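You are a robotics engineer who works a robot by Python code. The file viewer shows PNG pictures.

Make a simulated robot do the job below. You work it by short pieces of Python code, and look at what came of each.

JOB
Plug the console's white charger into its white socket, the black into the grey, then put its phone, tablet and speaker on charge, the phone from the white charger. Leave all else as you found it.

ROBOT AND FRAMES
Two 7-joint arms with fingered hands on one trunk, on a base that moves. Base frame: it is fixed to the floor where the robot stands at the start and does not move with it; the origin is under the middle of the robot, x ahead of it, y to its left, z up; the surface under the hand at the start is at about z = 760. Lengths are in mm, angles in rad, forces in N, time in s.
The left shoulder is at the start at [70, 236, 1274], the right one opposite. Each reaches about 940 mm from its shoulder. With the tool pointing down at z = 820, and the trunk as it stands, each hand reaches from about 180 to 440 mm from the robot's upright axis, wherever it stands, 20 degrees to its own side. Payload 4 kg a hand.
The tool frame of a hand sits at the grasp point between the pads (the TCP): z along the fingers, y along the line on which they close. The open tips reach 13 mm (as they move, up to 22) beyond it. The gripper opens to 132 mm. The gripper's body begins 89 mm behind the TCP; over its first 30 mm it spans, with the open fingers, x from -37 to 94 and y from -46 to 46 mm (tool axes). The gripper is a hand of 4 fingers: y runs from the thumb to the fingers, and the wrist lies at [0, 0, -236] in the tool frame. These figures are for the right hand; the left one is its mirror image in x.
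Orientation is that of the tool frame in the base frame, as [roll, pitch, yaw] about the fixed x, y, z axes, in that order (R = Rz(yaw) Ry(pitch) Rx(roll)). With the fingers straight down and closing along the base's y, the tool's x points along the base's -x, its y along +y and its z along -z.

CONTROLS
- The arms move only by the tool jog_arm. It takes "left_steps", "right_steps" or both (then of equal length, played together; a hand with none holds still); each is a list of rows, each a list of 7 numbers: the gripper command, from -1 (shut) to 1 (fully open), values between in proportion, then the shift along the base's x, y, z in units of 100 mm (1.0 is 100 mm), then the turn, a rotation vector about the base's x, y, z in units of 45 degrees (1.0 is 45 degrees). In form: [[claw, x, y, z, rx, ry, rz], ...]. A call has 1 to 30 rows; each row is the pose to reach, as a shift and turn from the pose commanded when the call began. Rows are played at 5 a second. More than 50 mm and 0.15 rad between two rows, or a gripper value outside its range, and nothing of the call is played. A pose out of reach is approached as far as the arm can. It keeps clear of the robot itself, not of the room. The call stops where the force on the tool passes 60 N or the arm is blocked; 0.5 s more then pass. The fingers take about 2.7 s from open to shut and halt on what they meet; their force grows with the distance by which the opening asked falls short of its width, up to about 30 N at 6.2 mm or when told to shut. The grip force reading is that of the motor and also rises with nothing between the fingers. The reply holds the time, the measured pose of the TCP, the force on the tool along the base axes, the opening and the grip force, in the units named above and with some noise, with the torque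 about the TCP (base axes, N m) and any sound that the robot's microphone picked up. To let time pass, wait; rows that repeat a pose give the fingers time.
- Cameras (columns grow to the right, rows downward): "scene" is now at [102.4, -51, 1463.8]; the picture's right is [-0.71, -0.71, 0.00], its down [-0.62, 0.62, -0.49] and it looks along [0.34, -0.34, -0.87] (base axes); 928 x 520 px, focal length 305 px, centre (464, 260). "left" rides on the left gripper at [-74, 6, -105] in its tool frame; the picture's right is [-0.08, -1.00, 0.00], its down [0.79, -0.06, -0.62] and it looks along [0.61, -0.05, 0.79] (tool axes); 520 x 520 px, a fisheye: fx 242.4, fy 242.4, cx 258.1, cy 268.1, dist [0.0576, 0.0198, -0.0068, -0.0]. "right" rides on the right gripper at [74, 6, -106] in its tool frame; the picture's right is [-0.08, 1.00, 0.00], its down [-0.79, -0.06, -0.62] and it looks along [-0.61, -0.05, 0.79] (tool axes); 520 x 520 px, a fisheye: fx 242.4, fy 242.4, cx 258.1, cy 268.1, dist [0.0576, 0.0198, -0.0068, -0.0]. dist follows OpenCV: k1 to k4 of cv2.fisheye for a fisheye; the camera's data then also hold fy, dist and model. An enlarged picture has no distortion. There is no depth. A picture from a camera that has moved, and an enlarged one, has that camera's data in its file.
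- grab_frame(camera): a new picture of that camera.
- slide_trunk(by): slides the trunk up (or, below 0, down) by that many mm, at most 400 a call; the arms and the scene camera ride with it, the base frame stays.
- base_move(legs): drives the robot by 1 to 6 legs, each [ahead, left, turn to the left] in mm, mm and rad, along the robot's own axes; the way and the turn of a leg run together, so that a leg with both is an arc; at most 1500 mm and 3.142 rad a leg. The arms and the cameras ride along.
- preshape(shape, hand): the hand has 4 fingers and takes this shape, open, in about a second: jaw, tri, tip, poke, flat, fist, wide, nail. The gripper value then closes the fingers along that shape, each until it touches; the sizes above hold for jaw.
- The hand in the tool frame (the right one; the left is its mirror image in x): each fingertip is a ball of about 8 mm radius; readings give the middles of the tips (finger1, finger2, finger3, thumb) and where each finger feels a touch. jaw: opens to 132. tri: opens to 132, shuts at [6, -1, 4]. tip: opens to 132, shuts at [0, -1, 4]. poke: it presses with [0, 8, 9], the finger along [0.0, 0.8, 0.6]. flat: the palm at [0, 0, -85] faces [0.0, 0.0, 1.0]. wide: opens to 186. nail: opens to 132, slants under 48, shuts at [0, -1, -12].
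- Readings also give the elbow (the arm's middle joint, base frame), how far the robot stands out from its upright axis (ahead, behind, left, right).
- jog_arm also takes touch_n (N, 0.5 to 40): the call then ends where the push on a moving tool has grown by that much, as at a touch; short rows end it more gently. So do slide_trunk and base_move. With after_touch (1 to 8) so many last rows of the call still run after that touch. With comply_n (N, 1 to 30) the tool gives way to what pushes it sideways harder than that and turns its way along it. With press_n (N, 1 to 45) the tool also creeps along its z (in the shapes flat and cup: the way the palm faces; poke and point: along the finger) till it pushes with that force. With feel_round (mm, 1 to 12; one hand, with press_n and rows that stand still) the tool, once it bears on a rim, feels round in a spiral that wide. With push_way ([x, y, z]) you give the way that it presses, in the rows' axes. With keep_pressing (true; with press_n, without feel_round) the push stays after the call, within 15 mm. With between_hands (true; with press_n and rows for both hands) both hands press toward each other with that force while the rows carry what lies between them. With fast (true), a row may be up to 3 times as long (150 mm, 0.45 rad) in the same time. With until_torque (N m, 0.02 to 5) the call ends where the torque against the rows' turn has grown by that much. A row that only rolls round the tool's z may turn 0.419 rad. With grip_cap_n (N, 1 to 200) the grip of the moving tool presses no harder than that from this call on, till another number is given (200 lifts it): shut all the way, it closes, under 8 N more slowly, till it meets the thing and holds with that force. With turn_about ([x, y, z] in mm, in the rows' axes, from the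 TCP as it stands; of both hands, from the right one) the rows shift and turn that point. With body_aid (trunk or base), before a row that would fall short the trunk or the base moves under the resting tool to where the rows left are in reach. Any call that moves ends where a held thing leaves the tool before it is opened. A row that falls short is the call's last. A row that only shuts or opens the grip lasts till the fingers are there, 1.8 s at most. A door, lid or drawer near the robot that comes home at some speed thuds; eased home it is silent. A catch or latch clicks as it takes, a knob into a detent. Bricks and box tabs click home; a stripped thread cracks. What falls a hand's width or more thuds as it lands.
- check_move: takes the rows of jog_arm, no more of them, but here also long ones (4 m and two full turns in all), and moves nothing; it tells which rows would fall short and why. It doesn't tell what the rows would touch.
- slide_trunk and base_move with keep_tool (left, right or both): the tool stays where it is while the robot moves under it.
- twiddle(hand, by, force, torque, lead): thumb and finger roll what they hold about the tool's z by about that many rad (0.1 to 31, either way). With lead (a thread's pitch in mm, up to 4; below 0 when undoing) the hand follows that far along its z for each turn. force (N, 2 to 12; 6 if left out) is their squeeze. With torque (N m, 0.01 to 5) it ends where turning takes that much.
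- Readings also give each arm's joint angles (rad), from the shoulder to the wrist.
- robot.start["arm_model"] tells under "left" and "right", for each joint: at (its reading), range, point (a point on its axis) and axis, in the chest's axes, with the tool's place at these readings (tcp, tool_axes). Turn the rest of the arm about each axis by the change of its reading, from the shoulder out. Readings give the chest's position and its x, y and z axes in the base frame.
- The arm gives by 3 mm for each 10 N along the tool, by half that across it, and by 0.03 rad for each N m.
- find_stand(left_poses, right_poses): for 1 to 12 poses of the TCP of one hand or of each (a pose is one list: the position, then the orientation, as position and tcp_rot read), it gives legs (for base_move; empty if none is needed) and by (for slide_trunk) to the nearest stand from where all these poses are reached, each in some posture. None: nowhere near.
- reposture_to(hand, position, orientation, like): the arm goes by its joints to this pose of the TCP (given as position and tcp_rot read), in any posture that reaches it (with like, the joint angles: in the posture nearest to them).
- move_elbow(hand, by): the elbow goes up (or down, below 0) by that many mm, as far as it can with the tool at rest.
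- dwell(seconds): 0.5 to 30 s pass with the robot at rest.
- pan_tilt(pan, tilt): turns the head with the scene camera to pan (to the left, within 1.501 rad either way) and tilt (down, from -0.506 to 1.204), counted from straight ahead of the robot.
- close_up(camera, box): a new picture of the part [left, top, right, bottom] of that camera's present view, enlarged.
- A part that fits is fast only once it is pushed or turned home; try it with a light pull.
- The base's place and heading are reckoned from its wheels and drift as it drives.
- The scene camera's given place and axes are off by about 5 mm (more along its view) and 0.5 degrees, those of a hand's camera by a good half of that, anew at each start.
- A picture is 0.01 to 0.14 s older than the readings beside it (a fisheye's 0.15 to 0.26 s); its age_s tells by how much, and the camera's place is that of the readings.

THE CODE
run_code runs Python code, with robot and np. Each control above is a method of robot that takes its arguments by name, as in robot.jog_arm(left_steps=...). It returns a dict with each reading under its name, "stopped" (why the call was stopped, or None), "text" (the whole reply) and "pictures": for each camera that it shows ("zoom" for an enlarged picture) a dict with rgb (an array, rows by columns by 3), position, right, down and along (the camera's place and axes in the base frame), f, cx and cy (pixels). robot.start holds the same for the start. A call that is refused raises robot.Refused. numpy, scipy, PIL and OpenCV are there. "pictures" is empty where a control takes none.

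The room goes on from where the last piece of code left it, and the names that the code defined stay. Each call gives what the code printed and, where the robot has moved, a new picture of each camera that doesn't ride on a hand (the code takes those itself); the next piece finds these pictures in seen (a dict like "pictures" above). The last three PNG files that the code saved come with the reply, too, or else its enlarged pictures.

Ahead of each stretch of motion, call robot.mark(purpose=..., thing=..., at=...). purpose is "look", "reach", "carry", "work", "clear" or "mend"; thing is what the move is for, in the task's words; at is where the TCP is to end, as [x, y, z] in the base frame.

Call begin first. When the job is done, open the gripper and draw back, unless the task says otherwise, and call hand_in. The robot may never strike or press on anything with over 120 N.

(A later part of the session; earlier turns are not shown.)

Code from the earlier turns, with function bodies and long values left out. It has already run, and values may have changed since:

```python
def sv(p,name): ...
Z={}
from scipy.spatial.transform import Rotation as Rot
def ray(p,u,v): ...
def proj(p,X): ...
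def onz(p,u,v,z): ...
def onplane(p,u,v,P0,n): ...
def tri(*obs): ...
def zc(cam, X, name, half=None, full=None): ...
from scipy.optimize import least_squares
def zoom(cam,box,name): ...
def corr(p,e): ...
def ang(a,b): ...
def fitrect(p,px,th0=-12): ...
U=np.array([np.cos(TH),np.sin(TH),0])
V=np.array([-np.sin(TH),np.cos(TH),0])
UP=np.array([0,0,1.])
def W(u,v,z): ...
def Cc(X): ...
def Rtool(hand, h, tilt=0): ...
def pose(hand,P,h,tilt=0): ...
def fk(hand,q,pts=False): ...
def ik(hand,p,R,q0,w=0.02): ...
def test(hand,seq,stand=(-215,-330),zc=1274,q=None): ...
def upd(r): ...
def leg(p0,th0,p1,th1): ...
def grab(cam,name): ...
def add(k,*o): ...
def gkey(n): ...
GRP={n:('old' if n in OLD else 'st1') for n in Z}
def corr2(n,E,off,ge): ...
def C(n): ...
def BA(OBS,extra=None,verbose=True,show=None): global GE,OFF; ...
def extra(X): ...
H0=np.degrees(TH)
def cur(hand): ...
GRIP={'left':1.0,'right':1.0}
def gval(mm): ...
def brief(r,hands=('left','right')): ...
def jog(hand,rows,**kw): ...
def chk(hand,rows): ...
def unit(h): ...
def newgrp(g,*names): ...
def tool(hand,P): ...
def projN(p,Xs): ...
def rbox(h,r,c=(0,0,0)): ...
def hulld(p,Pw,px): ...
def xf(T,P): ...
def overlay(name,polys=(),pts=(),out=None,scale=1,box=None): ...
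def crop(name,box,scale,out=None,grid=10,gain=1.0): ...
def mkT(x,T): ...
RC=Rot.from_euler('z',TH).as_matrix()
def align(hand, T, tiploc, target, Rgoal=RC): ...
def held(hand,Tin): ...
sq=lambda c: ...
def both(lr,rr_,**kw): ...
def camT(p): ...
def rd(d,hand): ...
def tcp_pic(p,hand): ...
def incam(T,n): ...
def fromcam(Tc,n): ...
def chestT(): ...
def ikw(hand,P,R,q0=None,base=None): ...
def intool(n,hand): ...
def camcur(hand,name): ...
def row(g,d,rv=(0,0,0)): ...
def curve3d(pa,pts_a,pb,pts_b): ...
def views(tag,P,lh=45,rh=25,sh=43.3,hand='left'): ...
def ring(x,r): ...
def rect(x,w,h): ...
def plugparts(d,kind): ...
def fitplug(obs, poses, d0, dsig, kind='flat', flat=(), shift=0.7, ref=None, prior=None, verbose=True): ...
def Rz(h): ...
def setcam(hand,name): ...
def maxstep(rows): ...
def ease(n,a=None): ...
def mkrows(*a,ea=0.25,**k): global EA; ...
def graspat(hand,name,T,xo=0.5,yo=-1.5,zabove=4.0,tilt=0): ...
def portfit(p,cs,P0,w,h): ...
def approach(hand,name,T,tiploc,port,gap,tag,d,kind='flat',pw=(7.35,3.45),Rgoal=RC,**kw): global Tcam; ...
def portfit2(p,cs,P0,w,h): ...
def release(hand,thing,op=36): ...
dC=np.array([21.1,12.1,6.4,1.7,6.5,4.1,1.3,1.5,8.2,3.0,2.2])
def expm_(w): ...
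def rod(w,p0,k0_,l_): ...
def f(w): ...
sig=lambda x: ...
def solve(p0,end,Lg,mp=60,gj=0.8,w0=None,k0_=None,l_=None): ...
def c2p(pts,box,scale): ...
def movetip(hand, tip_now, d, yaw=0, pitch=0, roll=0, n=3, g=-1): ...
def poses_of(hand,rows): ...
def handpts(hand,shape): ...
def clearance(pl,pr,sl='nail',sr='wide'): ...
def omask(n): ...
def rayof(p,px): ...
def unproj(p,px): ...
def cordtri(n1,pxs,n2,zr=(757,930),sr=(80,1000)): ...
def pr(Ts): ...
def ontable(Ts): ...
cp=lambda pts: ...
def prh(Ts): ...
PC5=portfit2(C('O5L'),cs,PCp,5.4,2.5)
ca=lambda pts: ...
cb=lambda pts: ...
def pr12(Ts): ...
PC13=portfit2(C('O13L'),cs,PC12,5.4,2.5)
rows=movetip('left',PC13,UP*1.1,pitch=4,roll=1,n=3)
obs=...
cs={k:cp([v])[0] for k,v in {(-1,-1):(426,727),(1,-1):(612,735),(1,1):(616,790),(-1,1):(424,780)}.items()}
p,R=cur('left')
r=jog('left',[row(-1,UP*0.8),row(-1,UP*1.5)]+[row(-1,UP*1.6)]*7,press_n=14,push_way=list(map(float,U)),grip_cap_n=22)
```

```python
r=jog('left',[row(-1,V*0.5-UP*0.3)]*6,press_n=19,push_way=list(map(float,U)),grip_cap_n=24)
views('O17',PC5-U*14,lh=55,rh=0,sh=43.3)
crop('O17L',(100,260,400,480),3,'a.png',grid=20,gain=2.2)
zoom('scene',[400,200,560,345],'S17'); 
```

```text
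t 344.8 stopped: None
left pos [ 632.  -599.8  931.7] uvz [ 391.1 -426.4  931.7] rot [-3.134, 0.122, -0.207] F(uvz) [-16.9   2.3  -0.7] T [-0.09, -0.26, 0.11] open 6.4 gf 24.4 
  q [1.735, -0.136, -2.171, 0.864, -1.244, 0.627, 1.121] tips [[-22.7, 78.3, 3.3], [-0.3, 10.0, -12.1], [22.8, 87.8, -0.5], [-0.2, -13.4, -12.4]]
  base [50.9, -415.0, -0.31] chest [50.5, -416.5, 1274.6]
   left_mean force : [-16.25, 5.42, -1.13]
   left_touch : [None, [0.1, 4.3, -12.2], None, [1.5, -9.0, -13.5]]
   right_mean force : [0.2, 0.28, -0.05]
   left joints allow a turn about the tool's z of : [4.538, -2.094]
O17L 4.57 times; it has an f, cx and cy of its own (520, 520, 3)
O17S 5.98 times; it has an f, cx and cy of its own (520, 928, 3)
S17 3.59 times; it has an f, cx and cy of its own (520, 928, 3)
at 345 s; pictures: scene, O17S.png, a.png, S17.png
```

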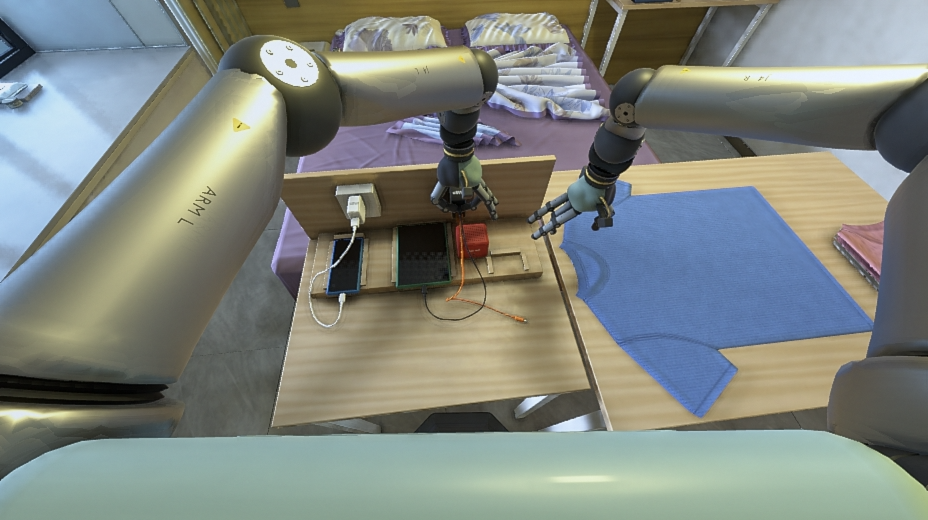

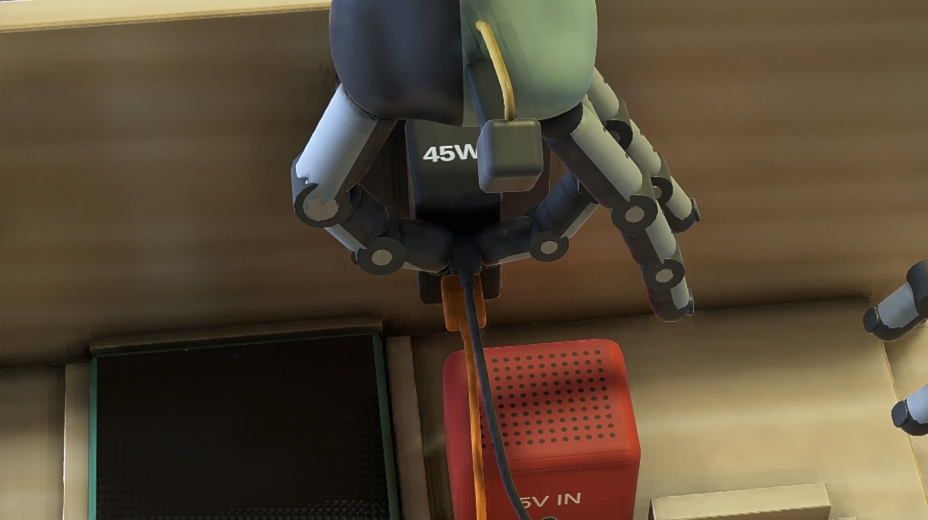

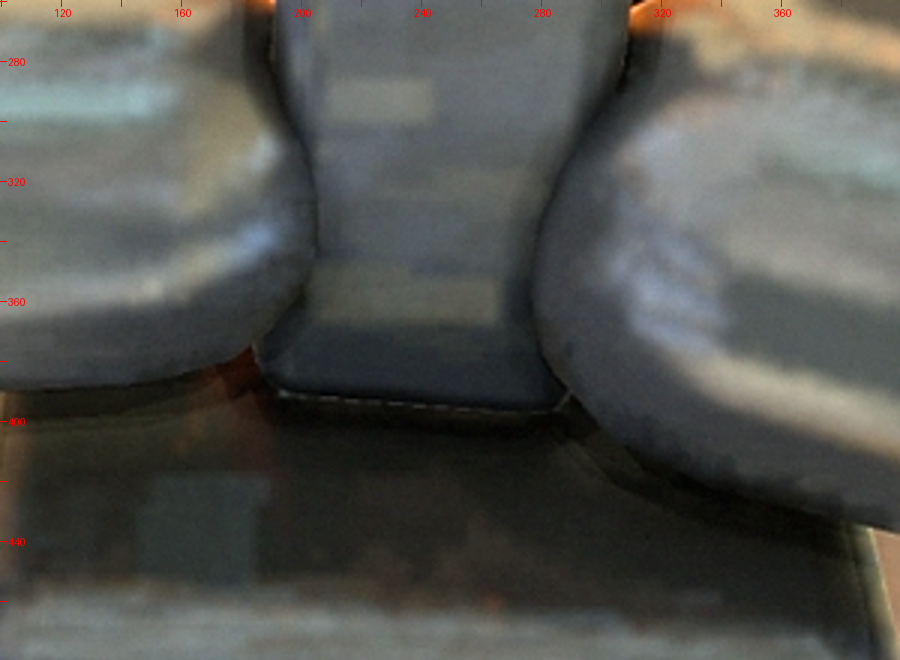

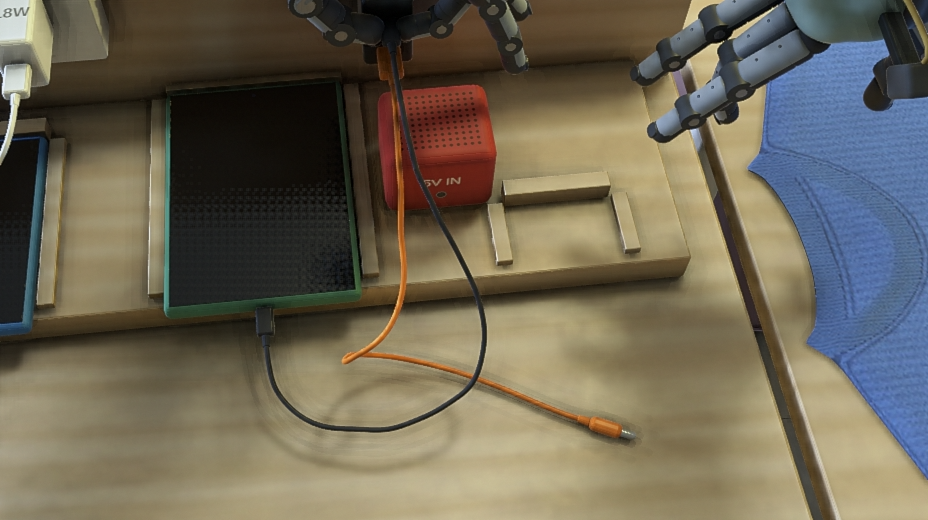

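```python
grab('left','K1L'); grab('right','K1R'); GRP['K1L']='gK1'; GRP['K1R']='gK1'; GRP['S17']='gK1'
crop('K1L',(130,0,400,270),4,'a.png',grid=10,gain=1.3); crop('K1R',(0,0,520,520),2,'b.png',grid=20,gain=1.3)
```

```text
at 345 s; pictures: K1R.png, a.png, b.png
```

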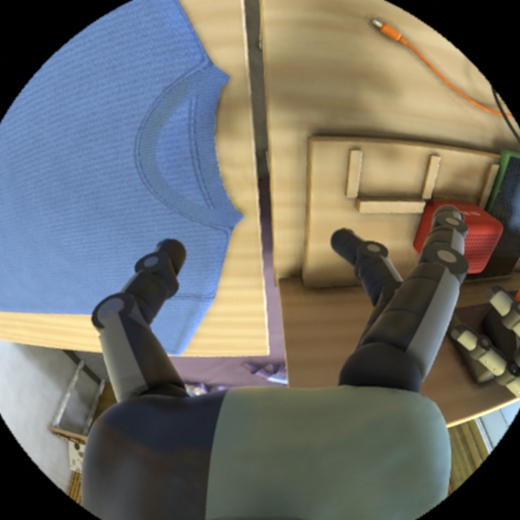

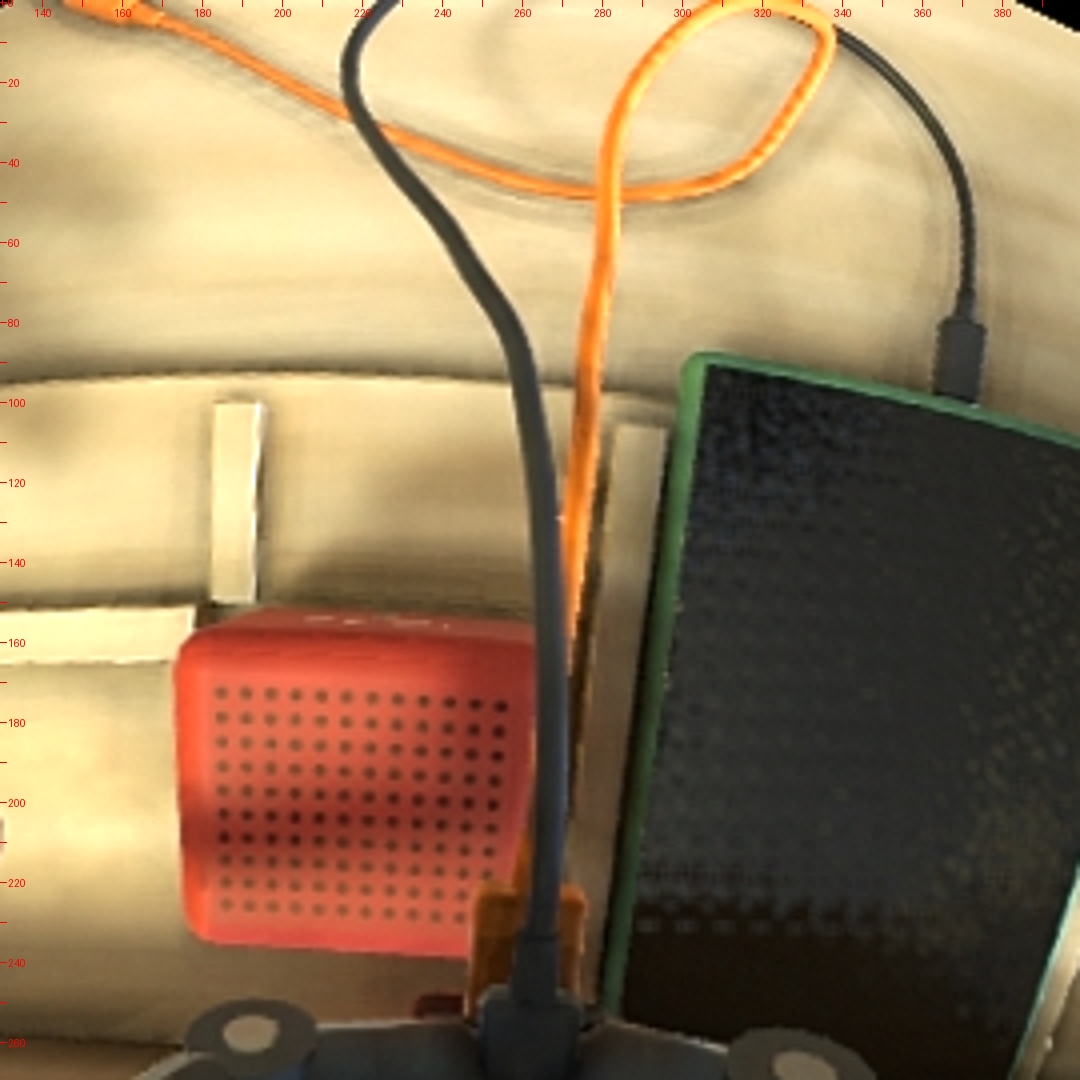

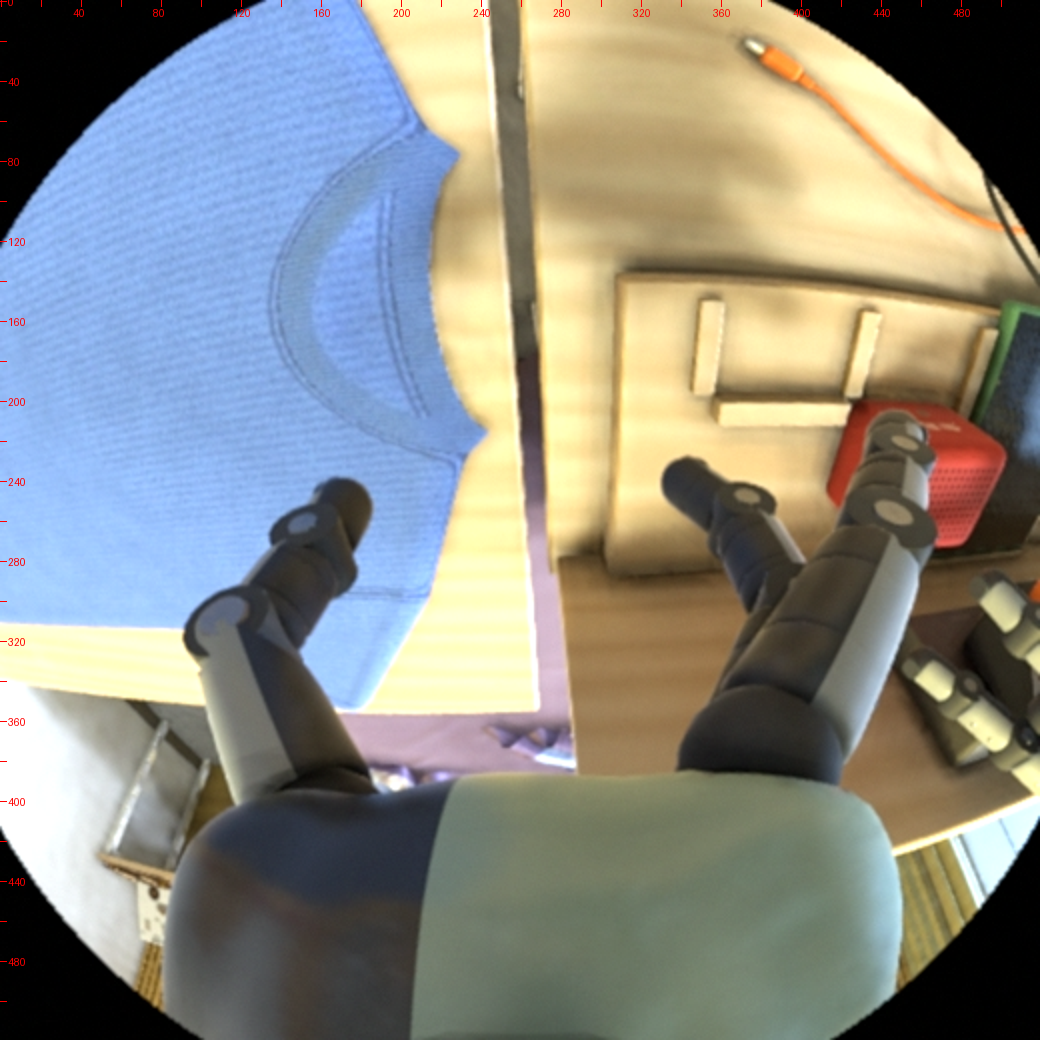

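```python
from scipy.interpolate import CubicSpline
kl=lambda pts:c2p(pts,(130,0),4); kr=lambda pts:c2p(pts,(0,0),2)
def fitcord(init,obs,fix0,Lpen=1.0):
    init=np.array([W(*q) for q in init]); n=len(init)
    P={k:C(k) for k in obs}
    def curve(x):
        pts=x.reshape(n,3); s=np.r_[0,np.cumsum(np.linalg.norm(np.diff(pts,axis=0),axis=1))]
        return CubicSpline(s,pts)(np.linspace(0,s[-1],300)),pts
    def f(x):
        c,pts=curve(x); r=[]
        for k,px in obs.items():
            q=projN(P[k],c); px=np.array(px); a=q[:-1]; b=q[1:]; ab=b-a
            t=np.clip(((px[:,None]-a[None])*ab[None]).sum(2)/(ab**2).sum(1),0,1)
            dist=np.linalg.norm(px[:,None]-(a[None]+t[...,None]*ab[None]),axis=2).min(1)
            r+=list(dist*(1 if k!='S17' else 0.5))
        r+=list((np.diff(pts,2,axis=0)/25).ravel())+list(((pts-init)/60).ravel())
        for i in fix0: r+=list((pts[i]-init[i])/1.5)
        return np.array(r)
    s=least_squares(f,init.ravel(),max_nfev=60); c,pts=curve(s.x)
    print('len',np.linalg.norm(np.diff(c,axis=0),axis=1).sum(),'cost',s.cost); print(np.array([Cc(q) for q in c[::15]]).round(0)); return c
bl=fitcord([(370,-427,941),(335,-428,935),(295,-435,915),(260,-455,885),(225,-475,850),(185,-470,820),(160,-430,800),(160,-380,795),(185,-340,793),(220,-327,792),(247,-325,792)],
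 {'K1L':kl([(540,930),(550,780),(548,600),(535,450),(512,335),(470,260),(420,190),(372,130),(350,75),(360,30),(840,35),(905,92),(950,170),(967,240),(966,290)]),
  'S17':[(398,80),(403,110),(415,160),(437,215),(462,262),(480,305),(484,340),(476,378),(450,403),(415,421),(370,430),(325,426),(292,408),(272,380),(266,350)],
  'K1R':kr([(988,180),(998,208),(1013,240),(1035,275)])},[0,-1])
og=fitcord([(358,-427,912),(325,-426,907),(285,-422,890),(250,-418,860),(220,-410,825),(200,-390,790),(215,-390,765),(225,-420,759),(220,-460,759),(205,-500,759),(192,-532,761)],
 {'K1L':kl([(570,650),(580,500),(595,350),(607,230),(615,130),(645,60),(700,12),(790,5),(825,35),(800,100),(750,160),(680,190),(570,192),(480,172),(390,138),(280,82),(170,22)]),
  'S17':[(397,130),(400,190),(403,240),(404,280),(398,315),(378,341),(346,359),(385,356),(430,365),(470,376),(520,396),(575,417)],
  'K1R':kr([(820,92),(850,122),(885,160),(925,192),(970,217),(1015,230)])},[0])
```

```text
len 415.884253700581 cost 6.538150316431783
[[ 370. -427.  941.]
 [ 349. -428.  938.]
 [ 331. -429.  929.]
 [ 314. -432.  918.]
 [ 299. -437.  904.]
 [ 286. -443.  889.]
 [ 274. -450.  874.]
 [ 262. -458.  859.]
 [ 248. -466.  846.]
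 [ 233. -471.  833.]
 [ 215. -471.  821.]
 [ 200. -463.  811.]
 [ 189. -447.  803.]
 [ 182. -428.  796.]
 [ 180. -408.  790.]
 [ 181. -388.  787.]
 [ 184. -368.  787.]
 [ 194. -349.  786.]
 [ 209. -335.  784.]
 [ 228. -327.  785.]]
len 402.4496907034799 cost 12.568021260139123
[[ 358. -426.  912.]
 [ 338. -425.  910.]
 [ 320. -424.  903.]
 [ 303. -424.  893.]
 [ 286. -423.  882.]
 [ 269. -422.  871.]
 [ 251. -421.  862.]
 [ 233. -417.  854.]
 [ 218. -404.  847.]
 [ 210. -386.  838.]
 [ 216. -379.  824.]
 [ 229. -386.  807.]
 [ 235. -396.  791.]
 [ 236. -411.  778.]
 [ 234. -429.  770.]
 [ 229. -448.  764.]
 [ 222. -466.  760.]
 [ 213. -484.  758.]
 [ 204. -501.  757.]
 [ 193. -518.  758.]]
at 345 s; pictures: none, as the robot has not moved
```

```python
zoom('right',[320,130,450,260],'K2R'); GRP['K2R']='gK1'
zoom('left',[85,80,285,280],'K2L'); GRP['K2L']='gK1'
zoom('scene',[450,215,540,285],'K2S'); GRP['K2S']='gK1'
crop('K2R',(0,0,520,520),2,'a.png',grid=20); crop('K2L',(0,0,520,520),2,'b.png',grid=20); sv(Z['K2S'],'c.png')
```

```text
K2R 2.65 times; it has an f, cx and cy of its own (520, 520, 3)
K2L 1.83 times; it has an f, cx and cy of its own (520, 520, 3)
K2S 7.43 times; it has an f, cx and cy of its own (520, 928, 3)
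at 345 s; pictures: a.png, b.png, c.png
```

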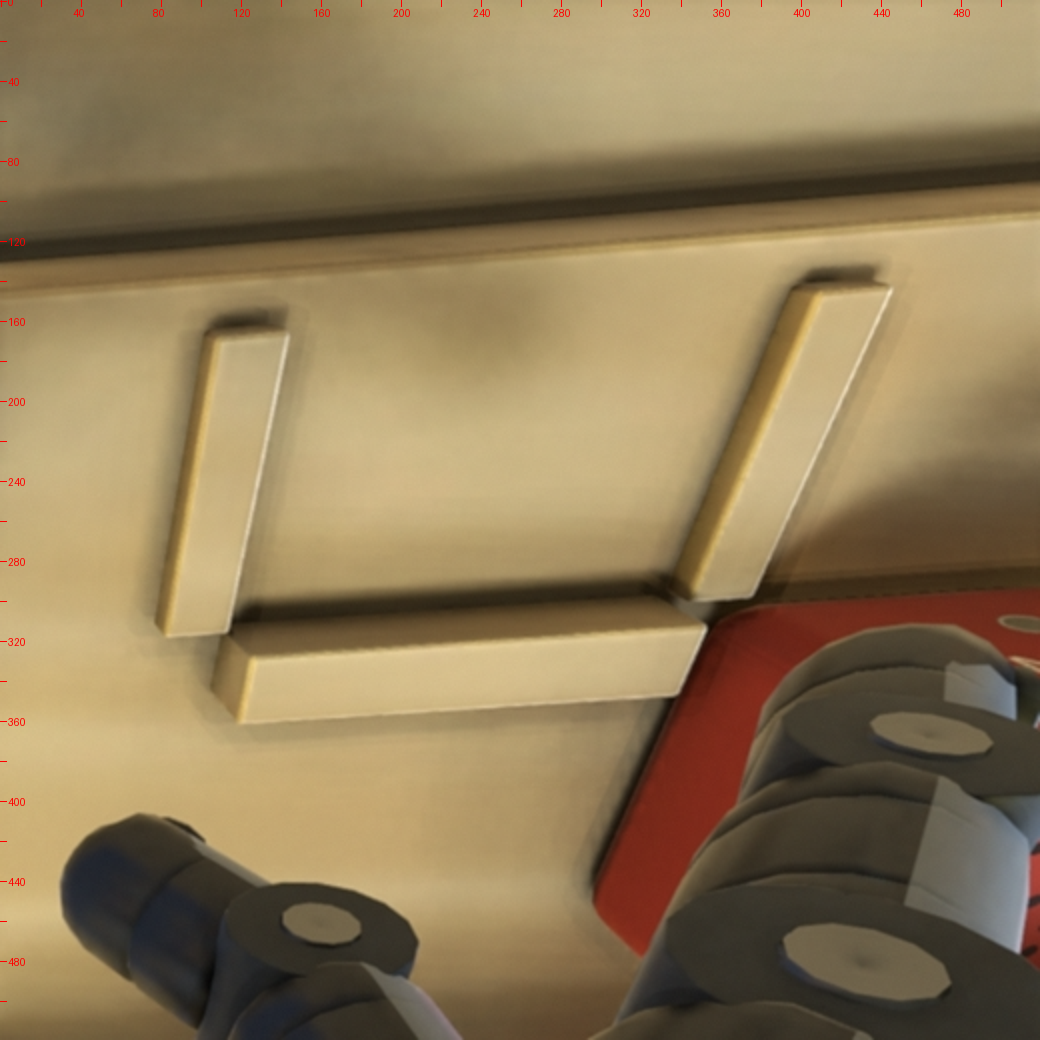

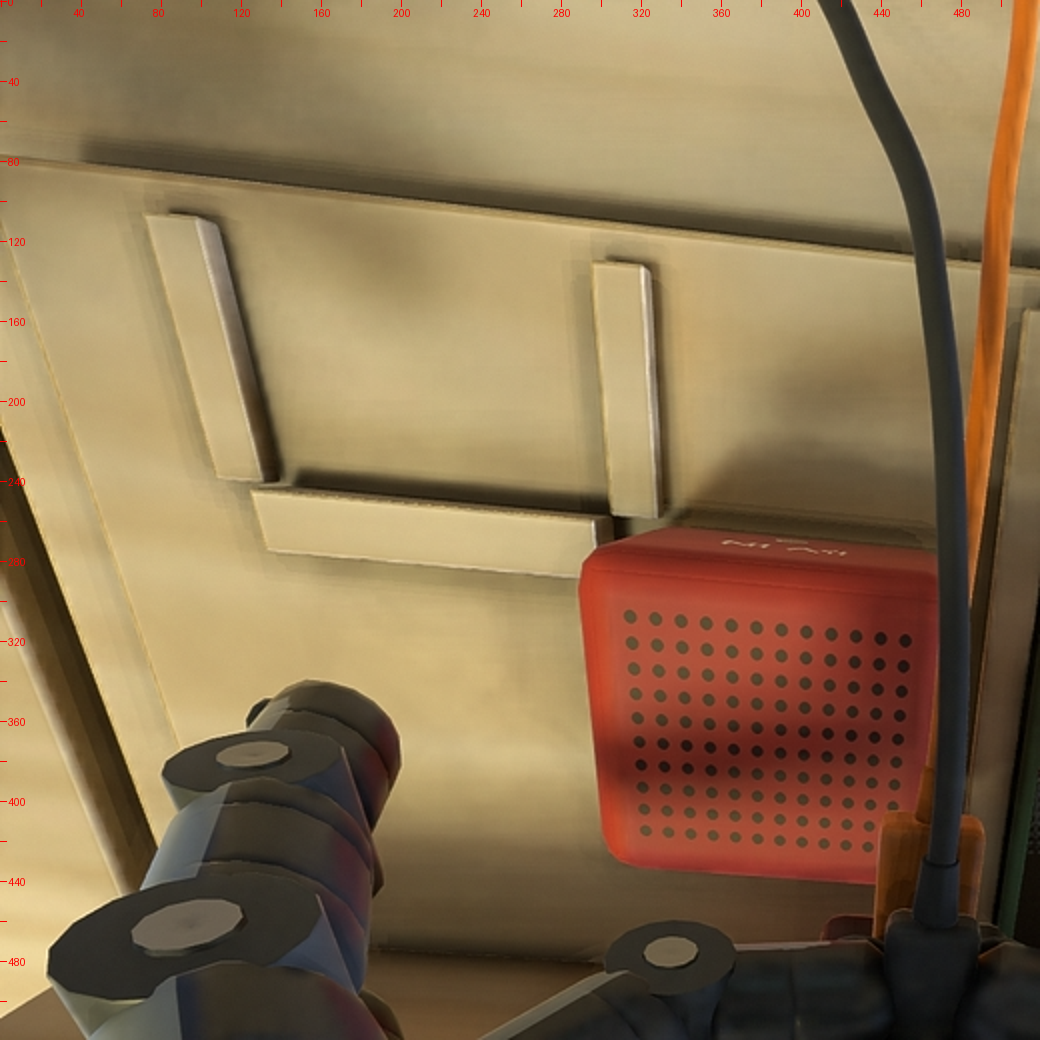

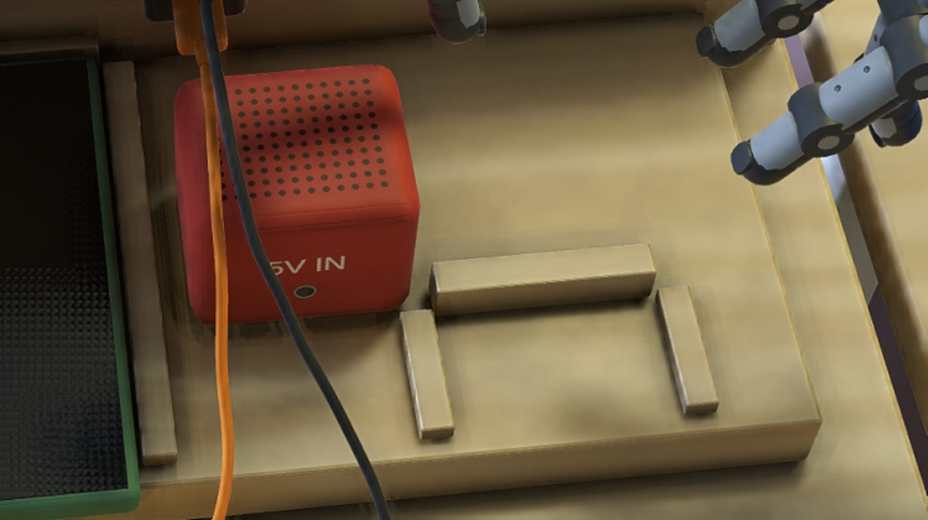

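```python
PT={'rR_f_in':{'K2R':(289,333),'K2L':(195,216),'K2S':(686,404)},
    'rR_f_out':{'K2R':(219,337),'K2L':(146,215),'K2S':(718,401)},
    'rR_b_in':{'K2R':(231,632),'K2L':(262,481),'K2S':(658,289)},
    'rR_b_out':{'K2R':(165,636),'K2L':(218,478),'K2S':(688,286)},
    'rL_f_in':{'K2R':(817,290),'K2L':(593,263),'K2S':(453,428)},
    'rL_f_out':{'K2R':(892,287),'K2L':(644,266),'K2S':(419,431)},
    'rL_b_in':{'K2R':(692,601),'K2L':(611,514),'K2S':(432,309)},
    'rL_b_out':{'K2R':(753,597),'K2L':(656,517),'K2S':(401,312)},
    's_f_R':{'K2R':(252,658),'K2L':(251,491),'K2S':(656,271)},
    's_b_R':{'K2R':(238,722),'K2L':(268,550),'K2S':(649,243)},
    's_f_L':{'K2R':(707,627),'K2L':(593,519),'K2S':(437,290)},
    's_b_L':{'K2R':(679,694),'K2S':(433,262)},
    'dFR':{'K2L':(630,616),'K2S':(385,184)},'dBR':{'K2L':(646,831),'K2S':(366,81)},
    'dF2':{'K2L':(881,638),'K2S':(241,196)},
    'jack':{'K2R':(1024,624),'K2S':(305,292)}}
names=list(PT); cams=['K2R','K2L','K2S']; PC_={k:C(k) for k in cams}
def pxof(k,q): return np.array(cp([q])[0]) if k!='K2S' else np.array(q,float)
def f(x):
    sh={'K2L':np.zeros(3),'K2R':x[:3],'K2S':x[3:6]}; r=list(x[:6]/1.5)
    for i,nm in enumerate(names):
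        for k,q in PT[nm].items(): r+=list((proj(PC_[k],x[6+3*i:9+3*i]+sh[k])-pxof(k,q))/(1 if k!='K2S' else 1.5))
    return np.array(r)
s=least_squares(f,np.r_[np.zeros(6),np.tile(W(330,-550,800),len(names))]); print(s.cost,RC.T@s.x[:3],RC.T@s.x[3:6])
TR={nm:s.x[6+3*i:9+3*i] for i,nm in enumerate(names)}
for nm in names: print(nm,Cc(TR[nm]))
SH2={'K2L':np.zeros(3),'K2R':s.x[:3],'K2S':s.x[3:6]}
# speaker as a rounded box from silhouettes
sil={'K2L':cp([(680,526),(620,540),(586,560),(579,590),(590,700),(603,820),(612,852),(640,866),(760,875),(870,884),(800,537),(920,548)]),
     'K2S':[(300,70),(375,64),(392,72),(399,95),(410,150),(420,205),(415,255),(408,300),(395,310),(300,318),(210,323),(195,315),(188,290),(180,190),(174,105),(182,86)],
     'K2R':cp([(1020,588),(880,597),(760,606),(718,622),(660,750),(597,885),(597,910),(640,955)])}
def spk(x): 
    return (W(x[0],x[1],786+x[5]/2+x[7]),RC@Rot.from_euler('z',x[2],degrees=True).as_matrix()), rbox([x[3]/2,x[4]/2,x[5]/2],x[6])
def f2(x):
    T,b=spk(x); r=[x[7]/1.5]
    for k,px in sil.items(): r+=list(hulld(PC_[k],xf(T,b)+SH2[k],px))
    return np.array(r)
s2=least_squares(f2,[378,-461,0,62,76,64,6,0]); print(s2.x,s2.cost,np.round(s2.fun,1))
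```

```text
11.502012263480594 [ 1.2 -0.6 -2.1] [-0.6  0.8 -0.9]
rR_f_in [ 296.6 -588.2  794.5]
rR_f_out [ 296.9 -599.   793.6]
rR_b_in [ 345.5 -587.9  794.8]
rR_b_out [ 346.  -599.3  793.4]
rL_f_in [ 296.8 -505.3  792.9]
rL_f_out [ 296.8 -494.   793.2]
rL_b_in [ 345.7 -505.4  794.5]
rL_b_out [ 345.7 -494.4  794.2]
s_f_R [ 347.5 -586.4  802.7]
s_b_R [ 360.  -586.3  802.3]
s_f_L [ 347.1 -507.3  803.1]
s_b_L [ 359.6 -507.4  803.4]
dFR [ 359.6 -486.8  853.1]
dBR [ 404.8 -486.7  853.2]
dF2 [ 359.3 -437.   854.1]
jack [ 347.4 -459.2  810.3]
[ 382.  -459.3   -0.3   69.7   79.4   64.5    8.2    2.2] 19.654187791172113 [ 1.5  0.3 -1.1 -1.8 -0.4 -0.7 -1.6 -1.1 -0.5 -0.6 -0.4  0.8  1.3  0.8  1.3  0.6 -0.   0.8  0.6  1.1  2.   1.5  0.1 -1.5  0.6  1.2 -2.2  0.7 -0.1
 -0.6 -0.6 -1.   1.2 -1.3 -0.1  0.1 -0.3]
at 345 s; pictures: none, as the robot has not moved
```

```python
SPK0=W(382,-459.3,820); TRAY=W(312.3,-546.7,820)
a=onz(C('S17'),590,422,761.7); b=onz(C('S17'),633,436,761.7); print(Cc(a),Cc(b),np.degrees(np.arctan2((b-a)@V,(b-a)@U)))
a2=onz(C('K1R'),*kr([(800,74)])[0],761.7); b2=onz(C('K1R'),*kr([(745,43)])[0],761.7); print(Cc(a2),Cc(b2),np.degrees(np.arctan2((b2-a2)@V,(b2-a2)@U)))
RS=Rtool('right',H0+90,30); print((RC.T@RS).round(2))
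PG=W(382,-471,832)-RS[:,2]*5; print(Cc(PG))
PPRE=PG-RS[:,2]*75
pR,RR=cur('right'); print(Cc(pR))
rows=mkrows('right',PPRE,RS,g=gval(94)); print(len(rows),maxstep(rows)); 
rv=rows[-1][4:]
chk('right',rows+[[0.3]+list((q-pR)/100)+rv for q in (PG,PG+UP*24,PG+UP*24+TRAY-SPK0,PG+TRAY-SPK0,PG+TRAY-SPK0-RS[:,2]*120)])
```

```text
[ 179.9 -542.   761.7] [ 166.7 -569.2  761.7] -115.86768979988125
[ 180.7 -542.1  761.7] [ 169.6 -572.   761.7] -110.31849585699214
[[-0.  -1.  -0. ]
 [-0.9  0.   0.5]
 [-0.5  0.  -0.9]]
[ 382.  -473.5  836.3]
[ 326.9 -690.   914.9]
17 (np.float64(14.729253111554838), 0.1276833582482666)
every row is in reach
right fingertips at the last pose, as now bent (base frame): [[412.0, -779.0, 939.0], [469.0, -762.0, 936.0], [420.0, -740.0, 962.0], [568.0, -785.0, 938.0]]
at 345 s; pictures: scene
```

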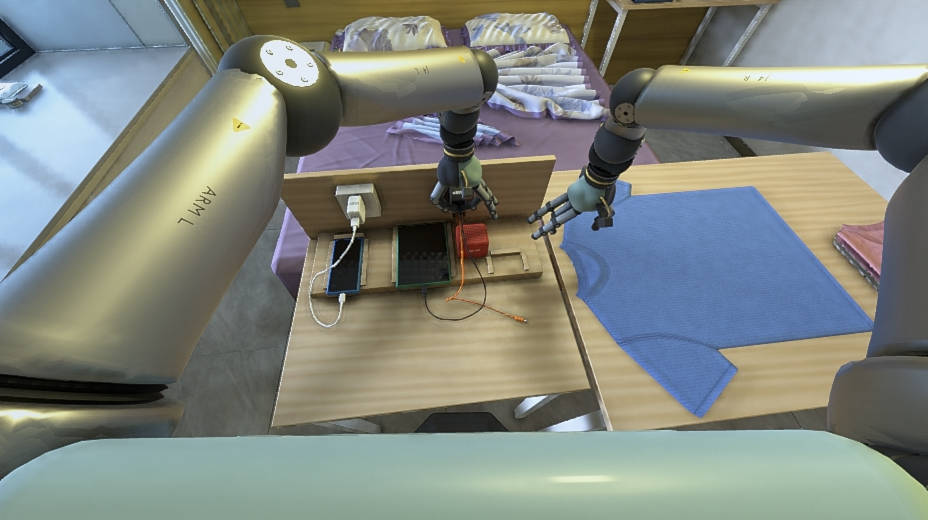

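```python
r=robot.dwell(seconds=0.5) if False else None
p,R=cur('left'); robot.mark(purpose='clear',thing="tablet's cable plug",at=list(map(float,p-U*26+UP*52)))
g=gval(34)
rows=[row(-1,-U*2.5),row(gval(18),-U*3.5),row(g,-U*3.5),row(g,-U*3.5),row(g,-U*7+UP*14),row(g,-U*15+UP*36),row(g,-U*26+UP*52)]
jog('left',rows,grip_cap_n=200)
views('O18',PC5-U*14,lh=55,rh=0,sh=43.3); grab('left','lf')
crop('O18L',(0,0,520,520),2,'a.png',grid=20,gain=1.5)
```

```text
t 348.0 stopped: None
left pos [ 613.4 -597.   985.1] uvz [ 372.4 -427.5  985.1] rot [-3.135, 0.121, -0.207] F(uvz) [0.4 0.2 0.1] T [0.02, 0.0, 0.0] open 35.8 gf 0.0 
  q [1.878, -0.058, -2.112, 1.079, -1.262, 0.635, 1.222] tips [[-23.5, 101.2, -11.6], [-1.1, 24.6, -11.6], [22.8, 99.7, -9.4], [0.2, -27.2, -13.1]]
  base [51.0, -415.1, -0.31] chest [55.1, -417.7, 1270.2]
   left joints allow a turn about the tool's z of : [4.538, -1.92]
O18L 4.53 times; it has an f, cx and cy of its own (520, 520, 3)
O18S 5.98 times; it has an f, cx and cy of its own (520, 928, 3)
at 348 s; pictures: scene, O18S.png, lf.png, a.png
```

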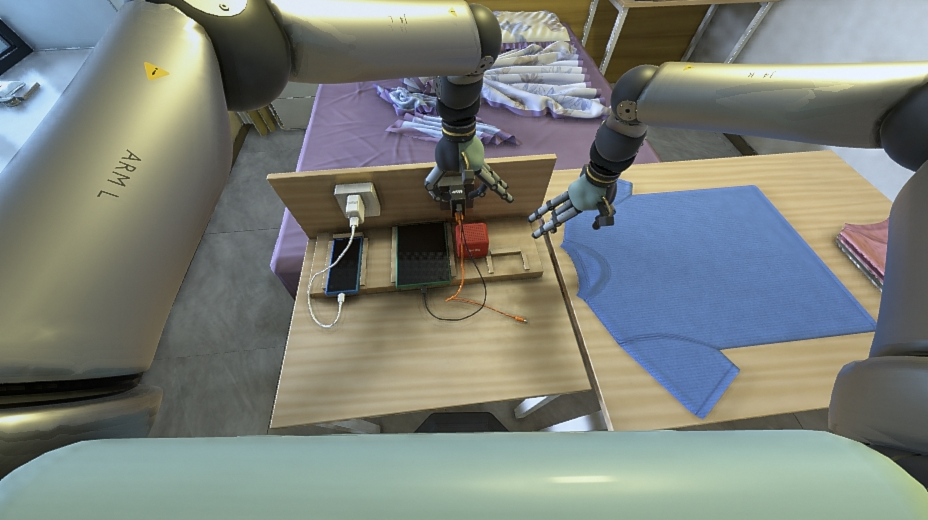

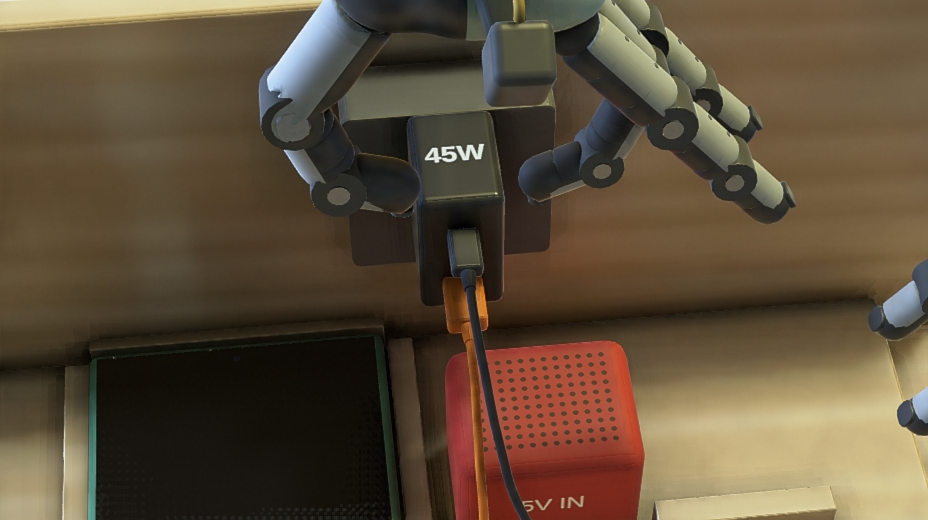

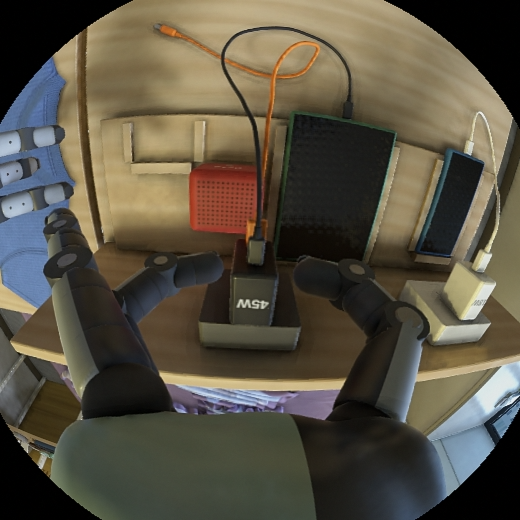

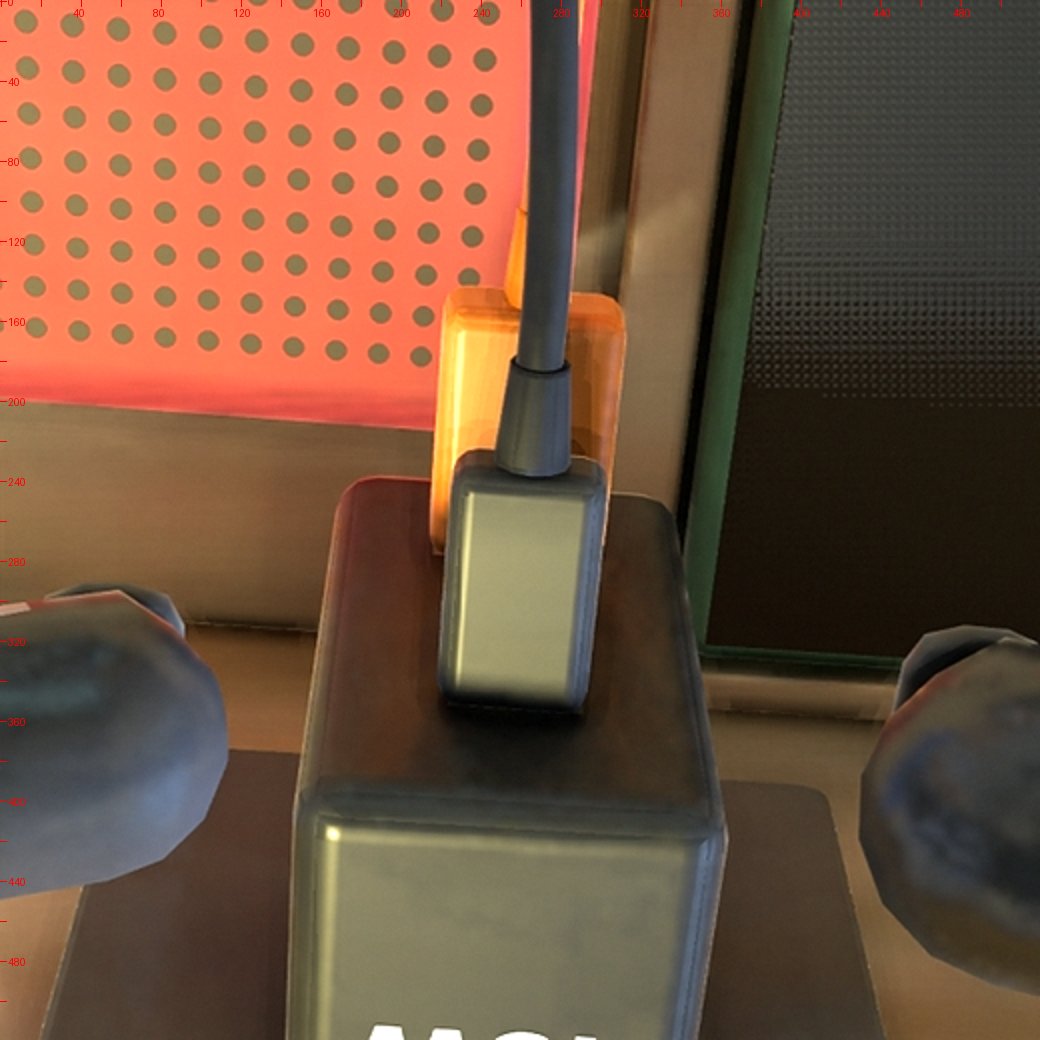

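```python
PL=W(205,-450,975); RL=Rtool('left',H0-20)
lr=mkrows('left',PL,RL,n=12,g=gval(26))
robot.mark(purpose='reach',thing='speaker',at=list(map(float,PG)))
r=upd(robot.preshape(shape='jaw',hand='right')); GRIP['right']=1.0; brief(r,('right',))
rr_=mkrows('right',PPRE,RS,via=[W(345,-620,925)],g=gval(96),n=20)
lr2=lr+[lr[-1]]*8
print(maxstep(lr),maxstep(rr_)); print(clearance(poses_of('left',lr2),poses_of('right',rr_)))
print(robot.check_move(left_steps=lr2,right_steps=rr_)['text'][:300])
```

```text
t 348.9 stopped: None
right pos [ 517.5 -845.7  914.3] uvz [ 329.8 -690.6  914.3] rot [3.133, -0.005, 2.943] F(uvz) [ 0.5  0.9 -1.3] T [-0.02, 0.04, -0.01] open 131.3 gf 0.0 
  q [1.824, 0.661, -2.117, 1.562, -1.182, 0.206, 0.778] tips [[23.0, 75.1, 5.2], [-0.8, 72.7, 5.1], [-23.6, 74.7, 4.2], [0.4, -74.8, 3.7]]
  base [51.1, -415.1, -0.31] chest [55.0, -417.5, 1270.2]
(np.float64(18.795839257747655), 0.04106415407742355) (np.float64(12.927343302387884), 0.10856535364736172)
[67. 63. 50. 36. 26. 24. 19. 22. 35. 49. 59. 63. 67. 72. 79. 84. 86. 89. 90. 91.]
every row is in reach
left fingertips at the last pose, as now bent (base frame): [[371.0, -657.0, 986.0], [431.0, -604.0, 985.0], [411.0, -679.0, 984.0], [459.0, -559.0, 987.0]]
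right fingertips at the last pose, as now bent (base frame): [[528.0, -682.0, 886.0], [534.0, -663.0, 898.0], [537.0, -64
at 349 s; pictures: scene
```

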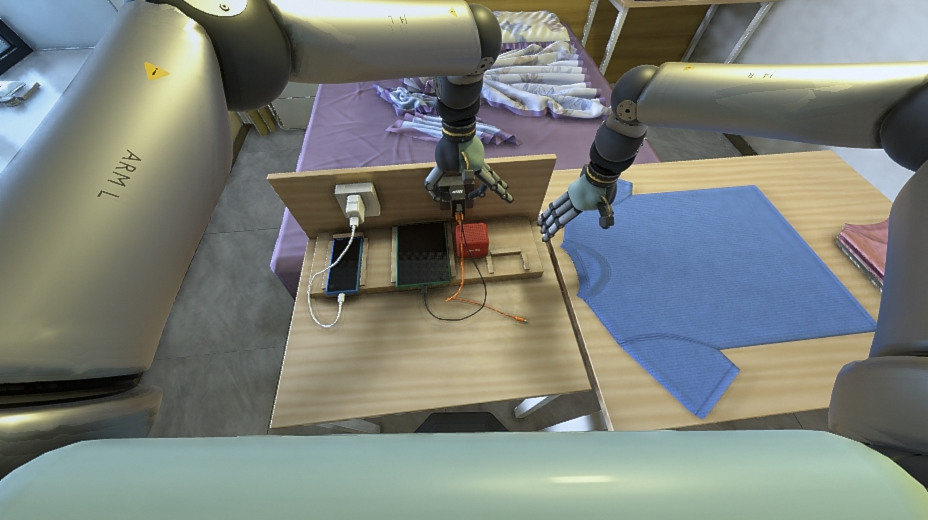

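```python
rr2=[row(1,[0,0,0])]*3+rr_; lr2=lr+[lr[-1]]*(len(rr2)-len(lr))
print(clearance(poses_of('left',lr2),poses_of('right',rr2)))
robot.mark(purpose='reach',thing='speaker',at=list(map(float,PG)))
both(lr2+[lr2[-1]],rr2+[rr2[-1]])
grab('left','P1L'); grab('right','P1R'); GRP['P1L']=GRP['P1R']='gP1'
T_,b_=spk(s2.x)
overlay('P1R',[xf(T_,b_)],[TR['jack'],TR['s_f_L'],TR['s_f_R']],out='a.png',scale=2)
overlay('P1L',[xf(T_,b_)],[TR['jack'],TR['s_f_L'],TR['s_f_R']],out='b.png',scale=2)
```

```text
[69. 69. 62. 58. 53. 45. 41. 42. 49. 58. 63. 63. 62. 62. 63. 67. 72. 79. 84. 86. 89. 90. 91.]
t 354.1 stopped: None
left pos [ 443.3 -580.7  974.3] uvz [ 202.6 -446.6  974.3] rot [3.14, 0.005, -0.549] F(uvz) [ 0.4 -0.   0.9] T [0.05, 0.01, 0.03] open 26.7 gf 0.1 
  q [1.906, 0.075, -1.89, 1.857, -1.197, 0.239, 1.529] tips [[-22.8, 103.0, -12.6], [-0.1, 21.4, -10.6], [23.4, 101.5, -10.9], [0.1, -23.2, -12.1]]
right pos [ 604.  -682.   901.1] uvz [ 380.7 -512.6  901.1] rot [3.139, 0.531, -1.789] F(uvz) [-0.5 -0.5  0.6] T [0.03, 0.03, 0.01] open 96.8 gf 0.0 
  q [1.712, 0.501, -2.164, 1.391, -0.625, 0.546, -0.585] tips [[23.0, 55.8, 5.6], [-0.5, 56.3, 4.7], [-24.0, 56.1, 5.3], [0.3, -57.0, 4.4]]
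  base [51.1, -415.1, -0.31] chest [54.8, -417.9, 1275.7]
   left joints allow a turn about the tool's z of : [4.712, -1.571]
   right joints allow a turn about the tool's z of : [4.014, -2.618]
at 354 s; pictures: scene, P1R.png, a.png, b.png
```

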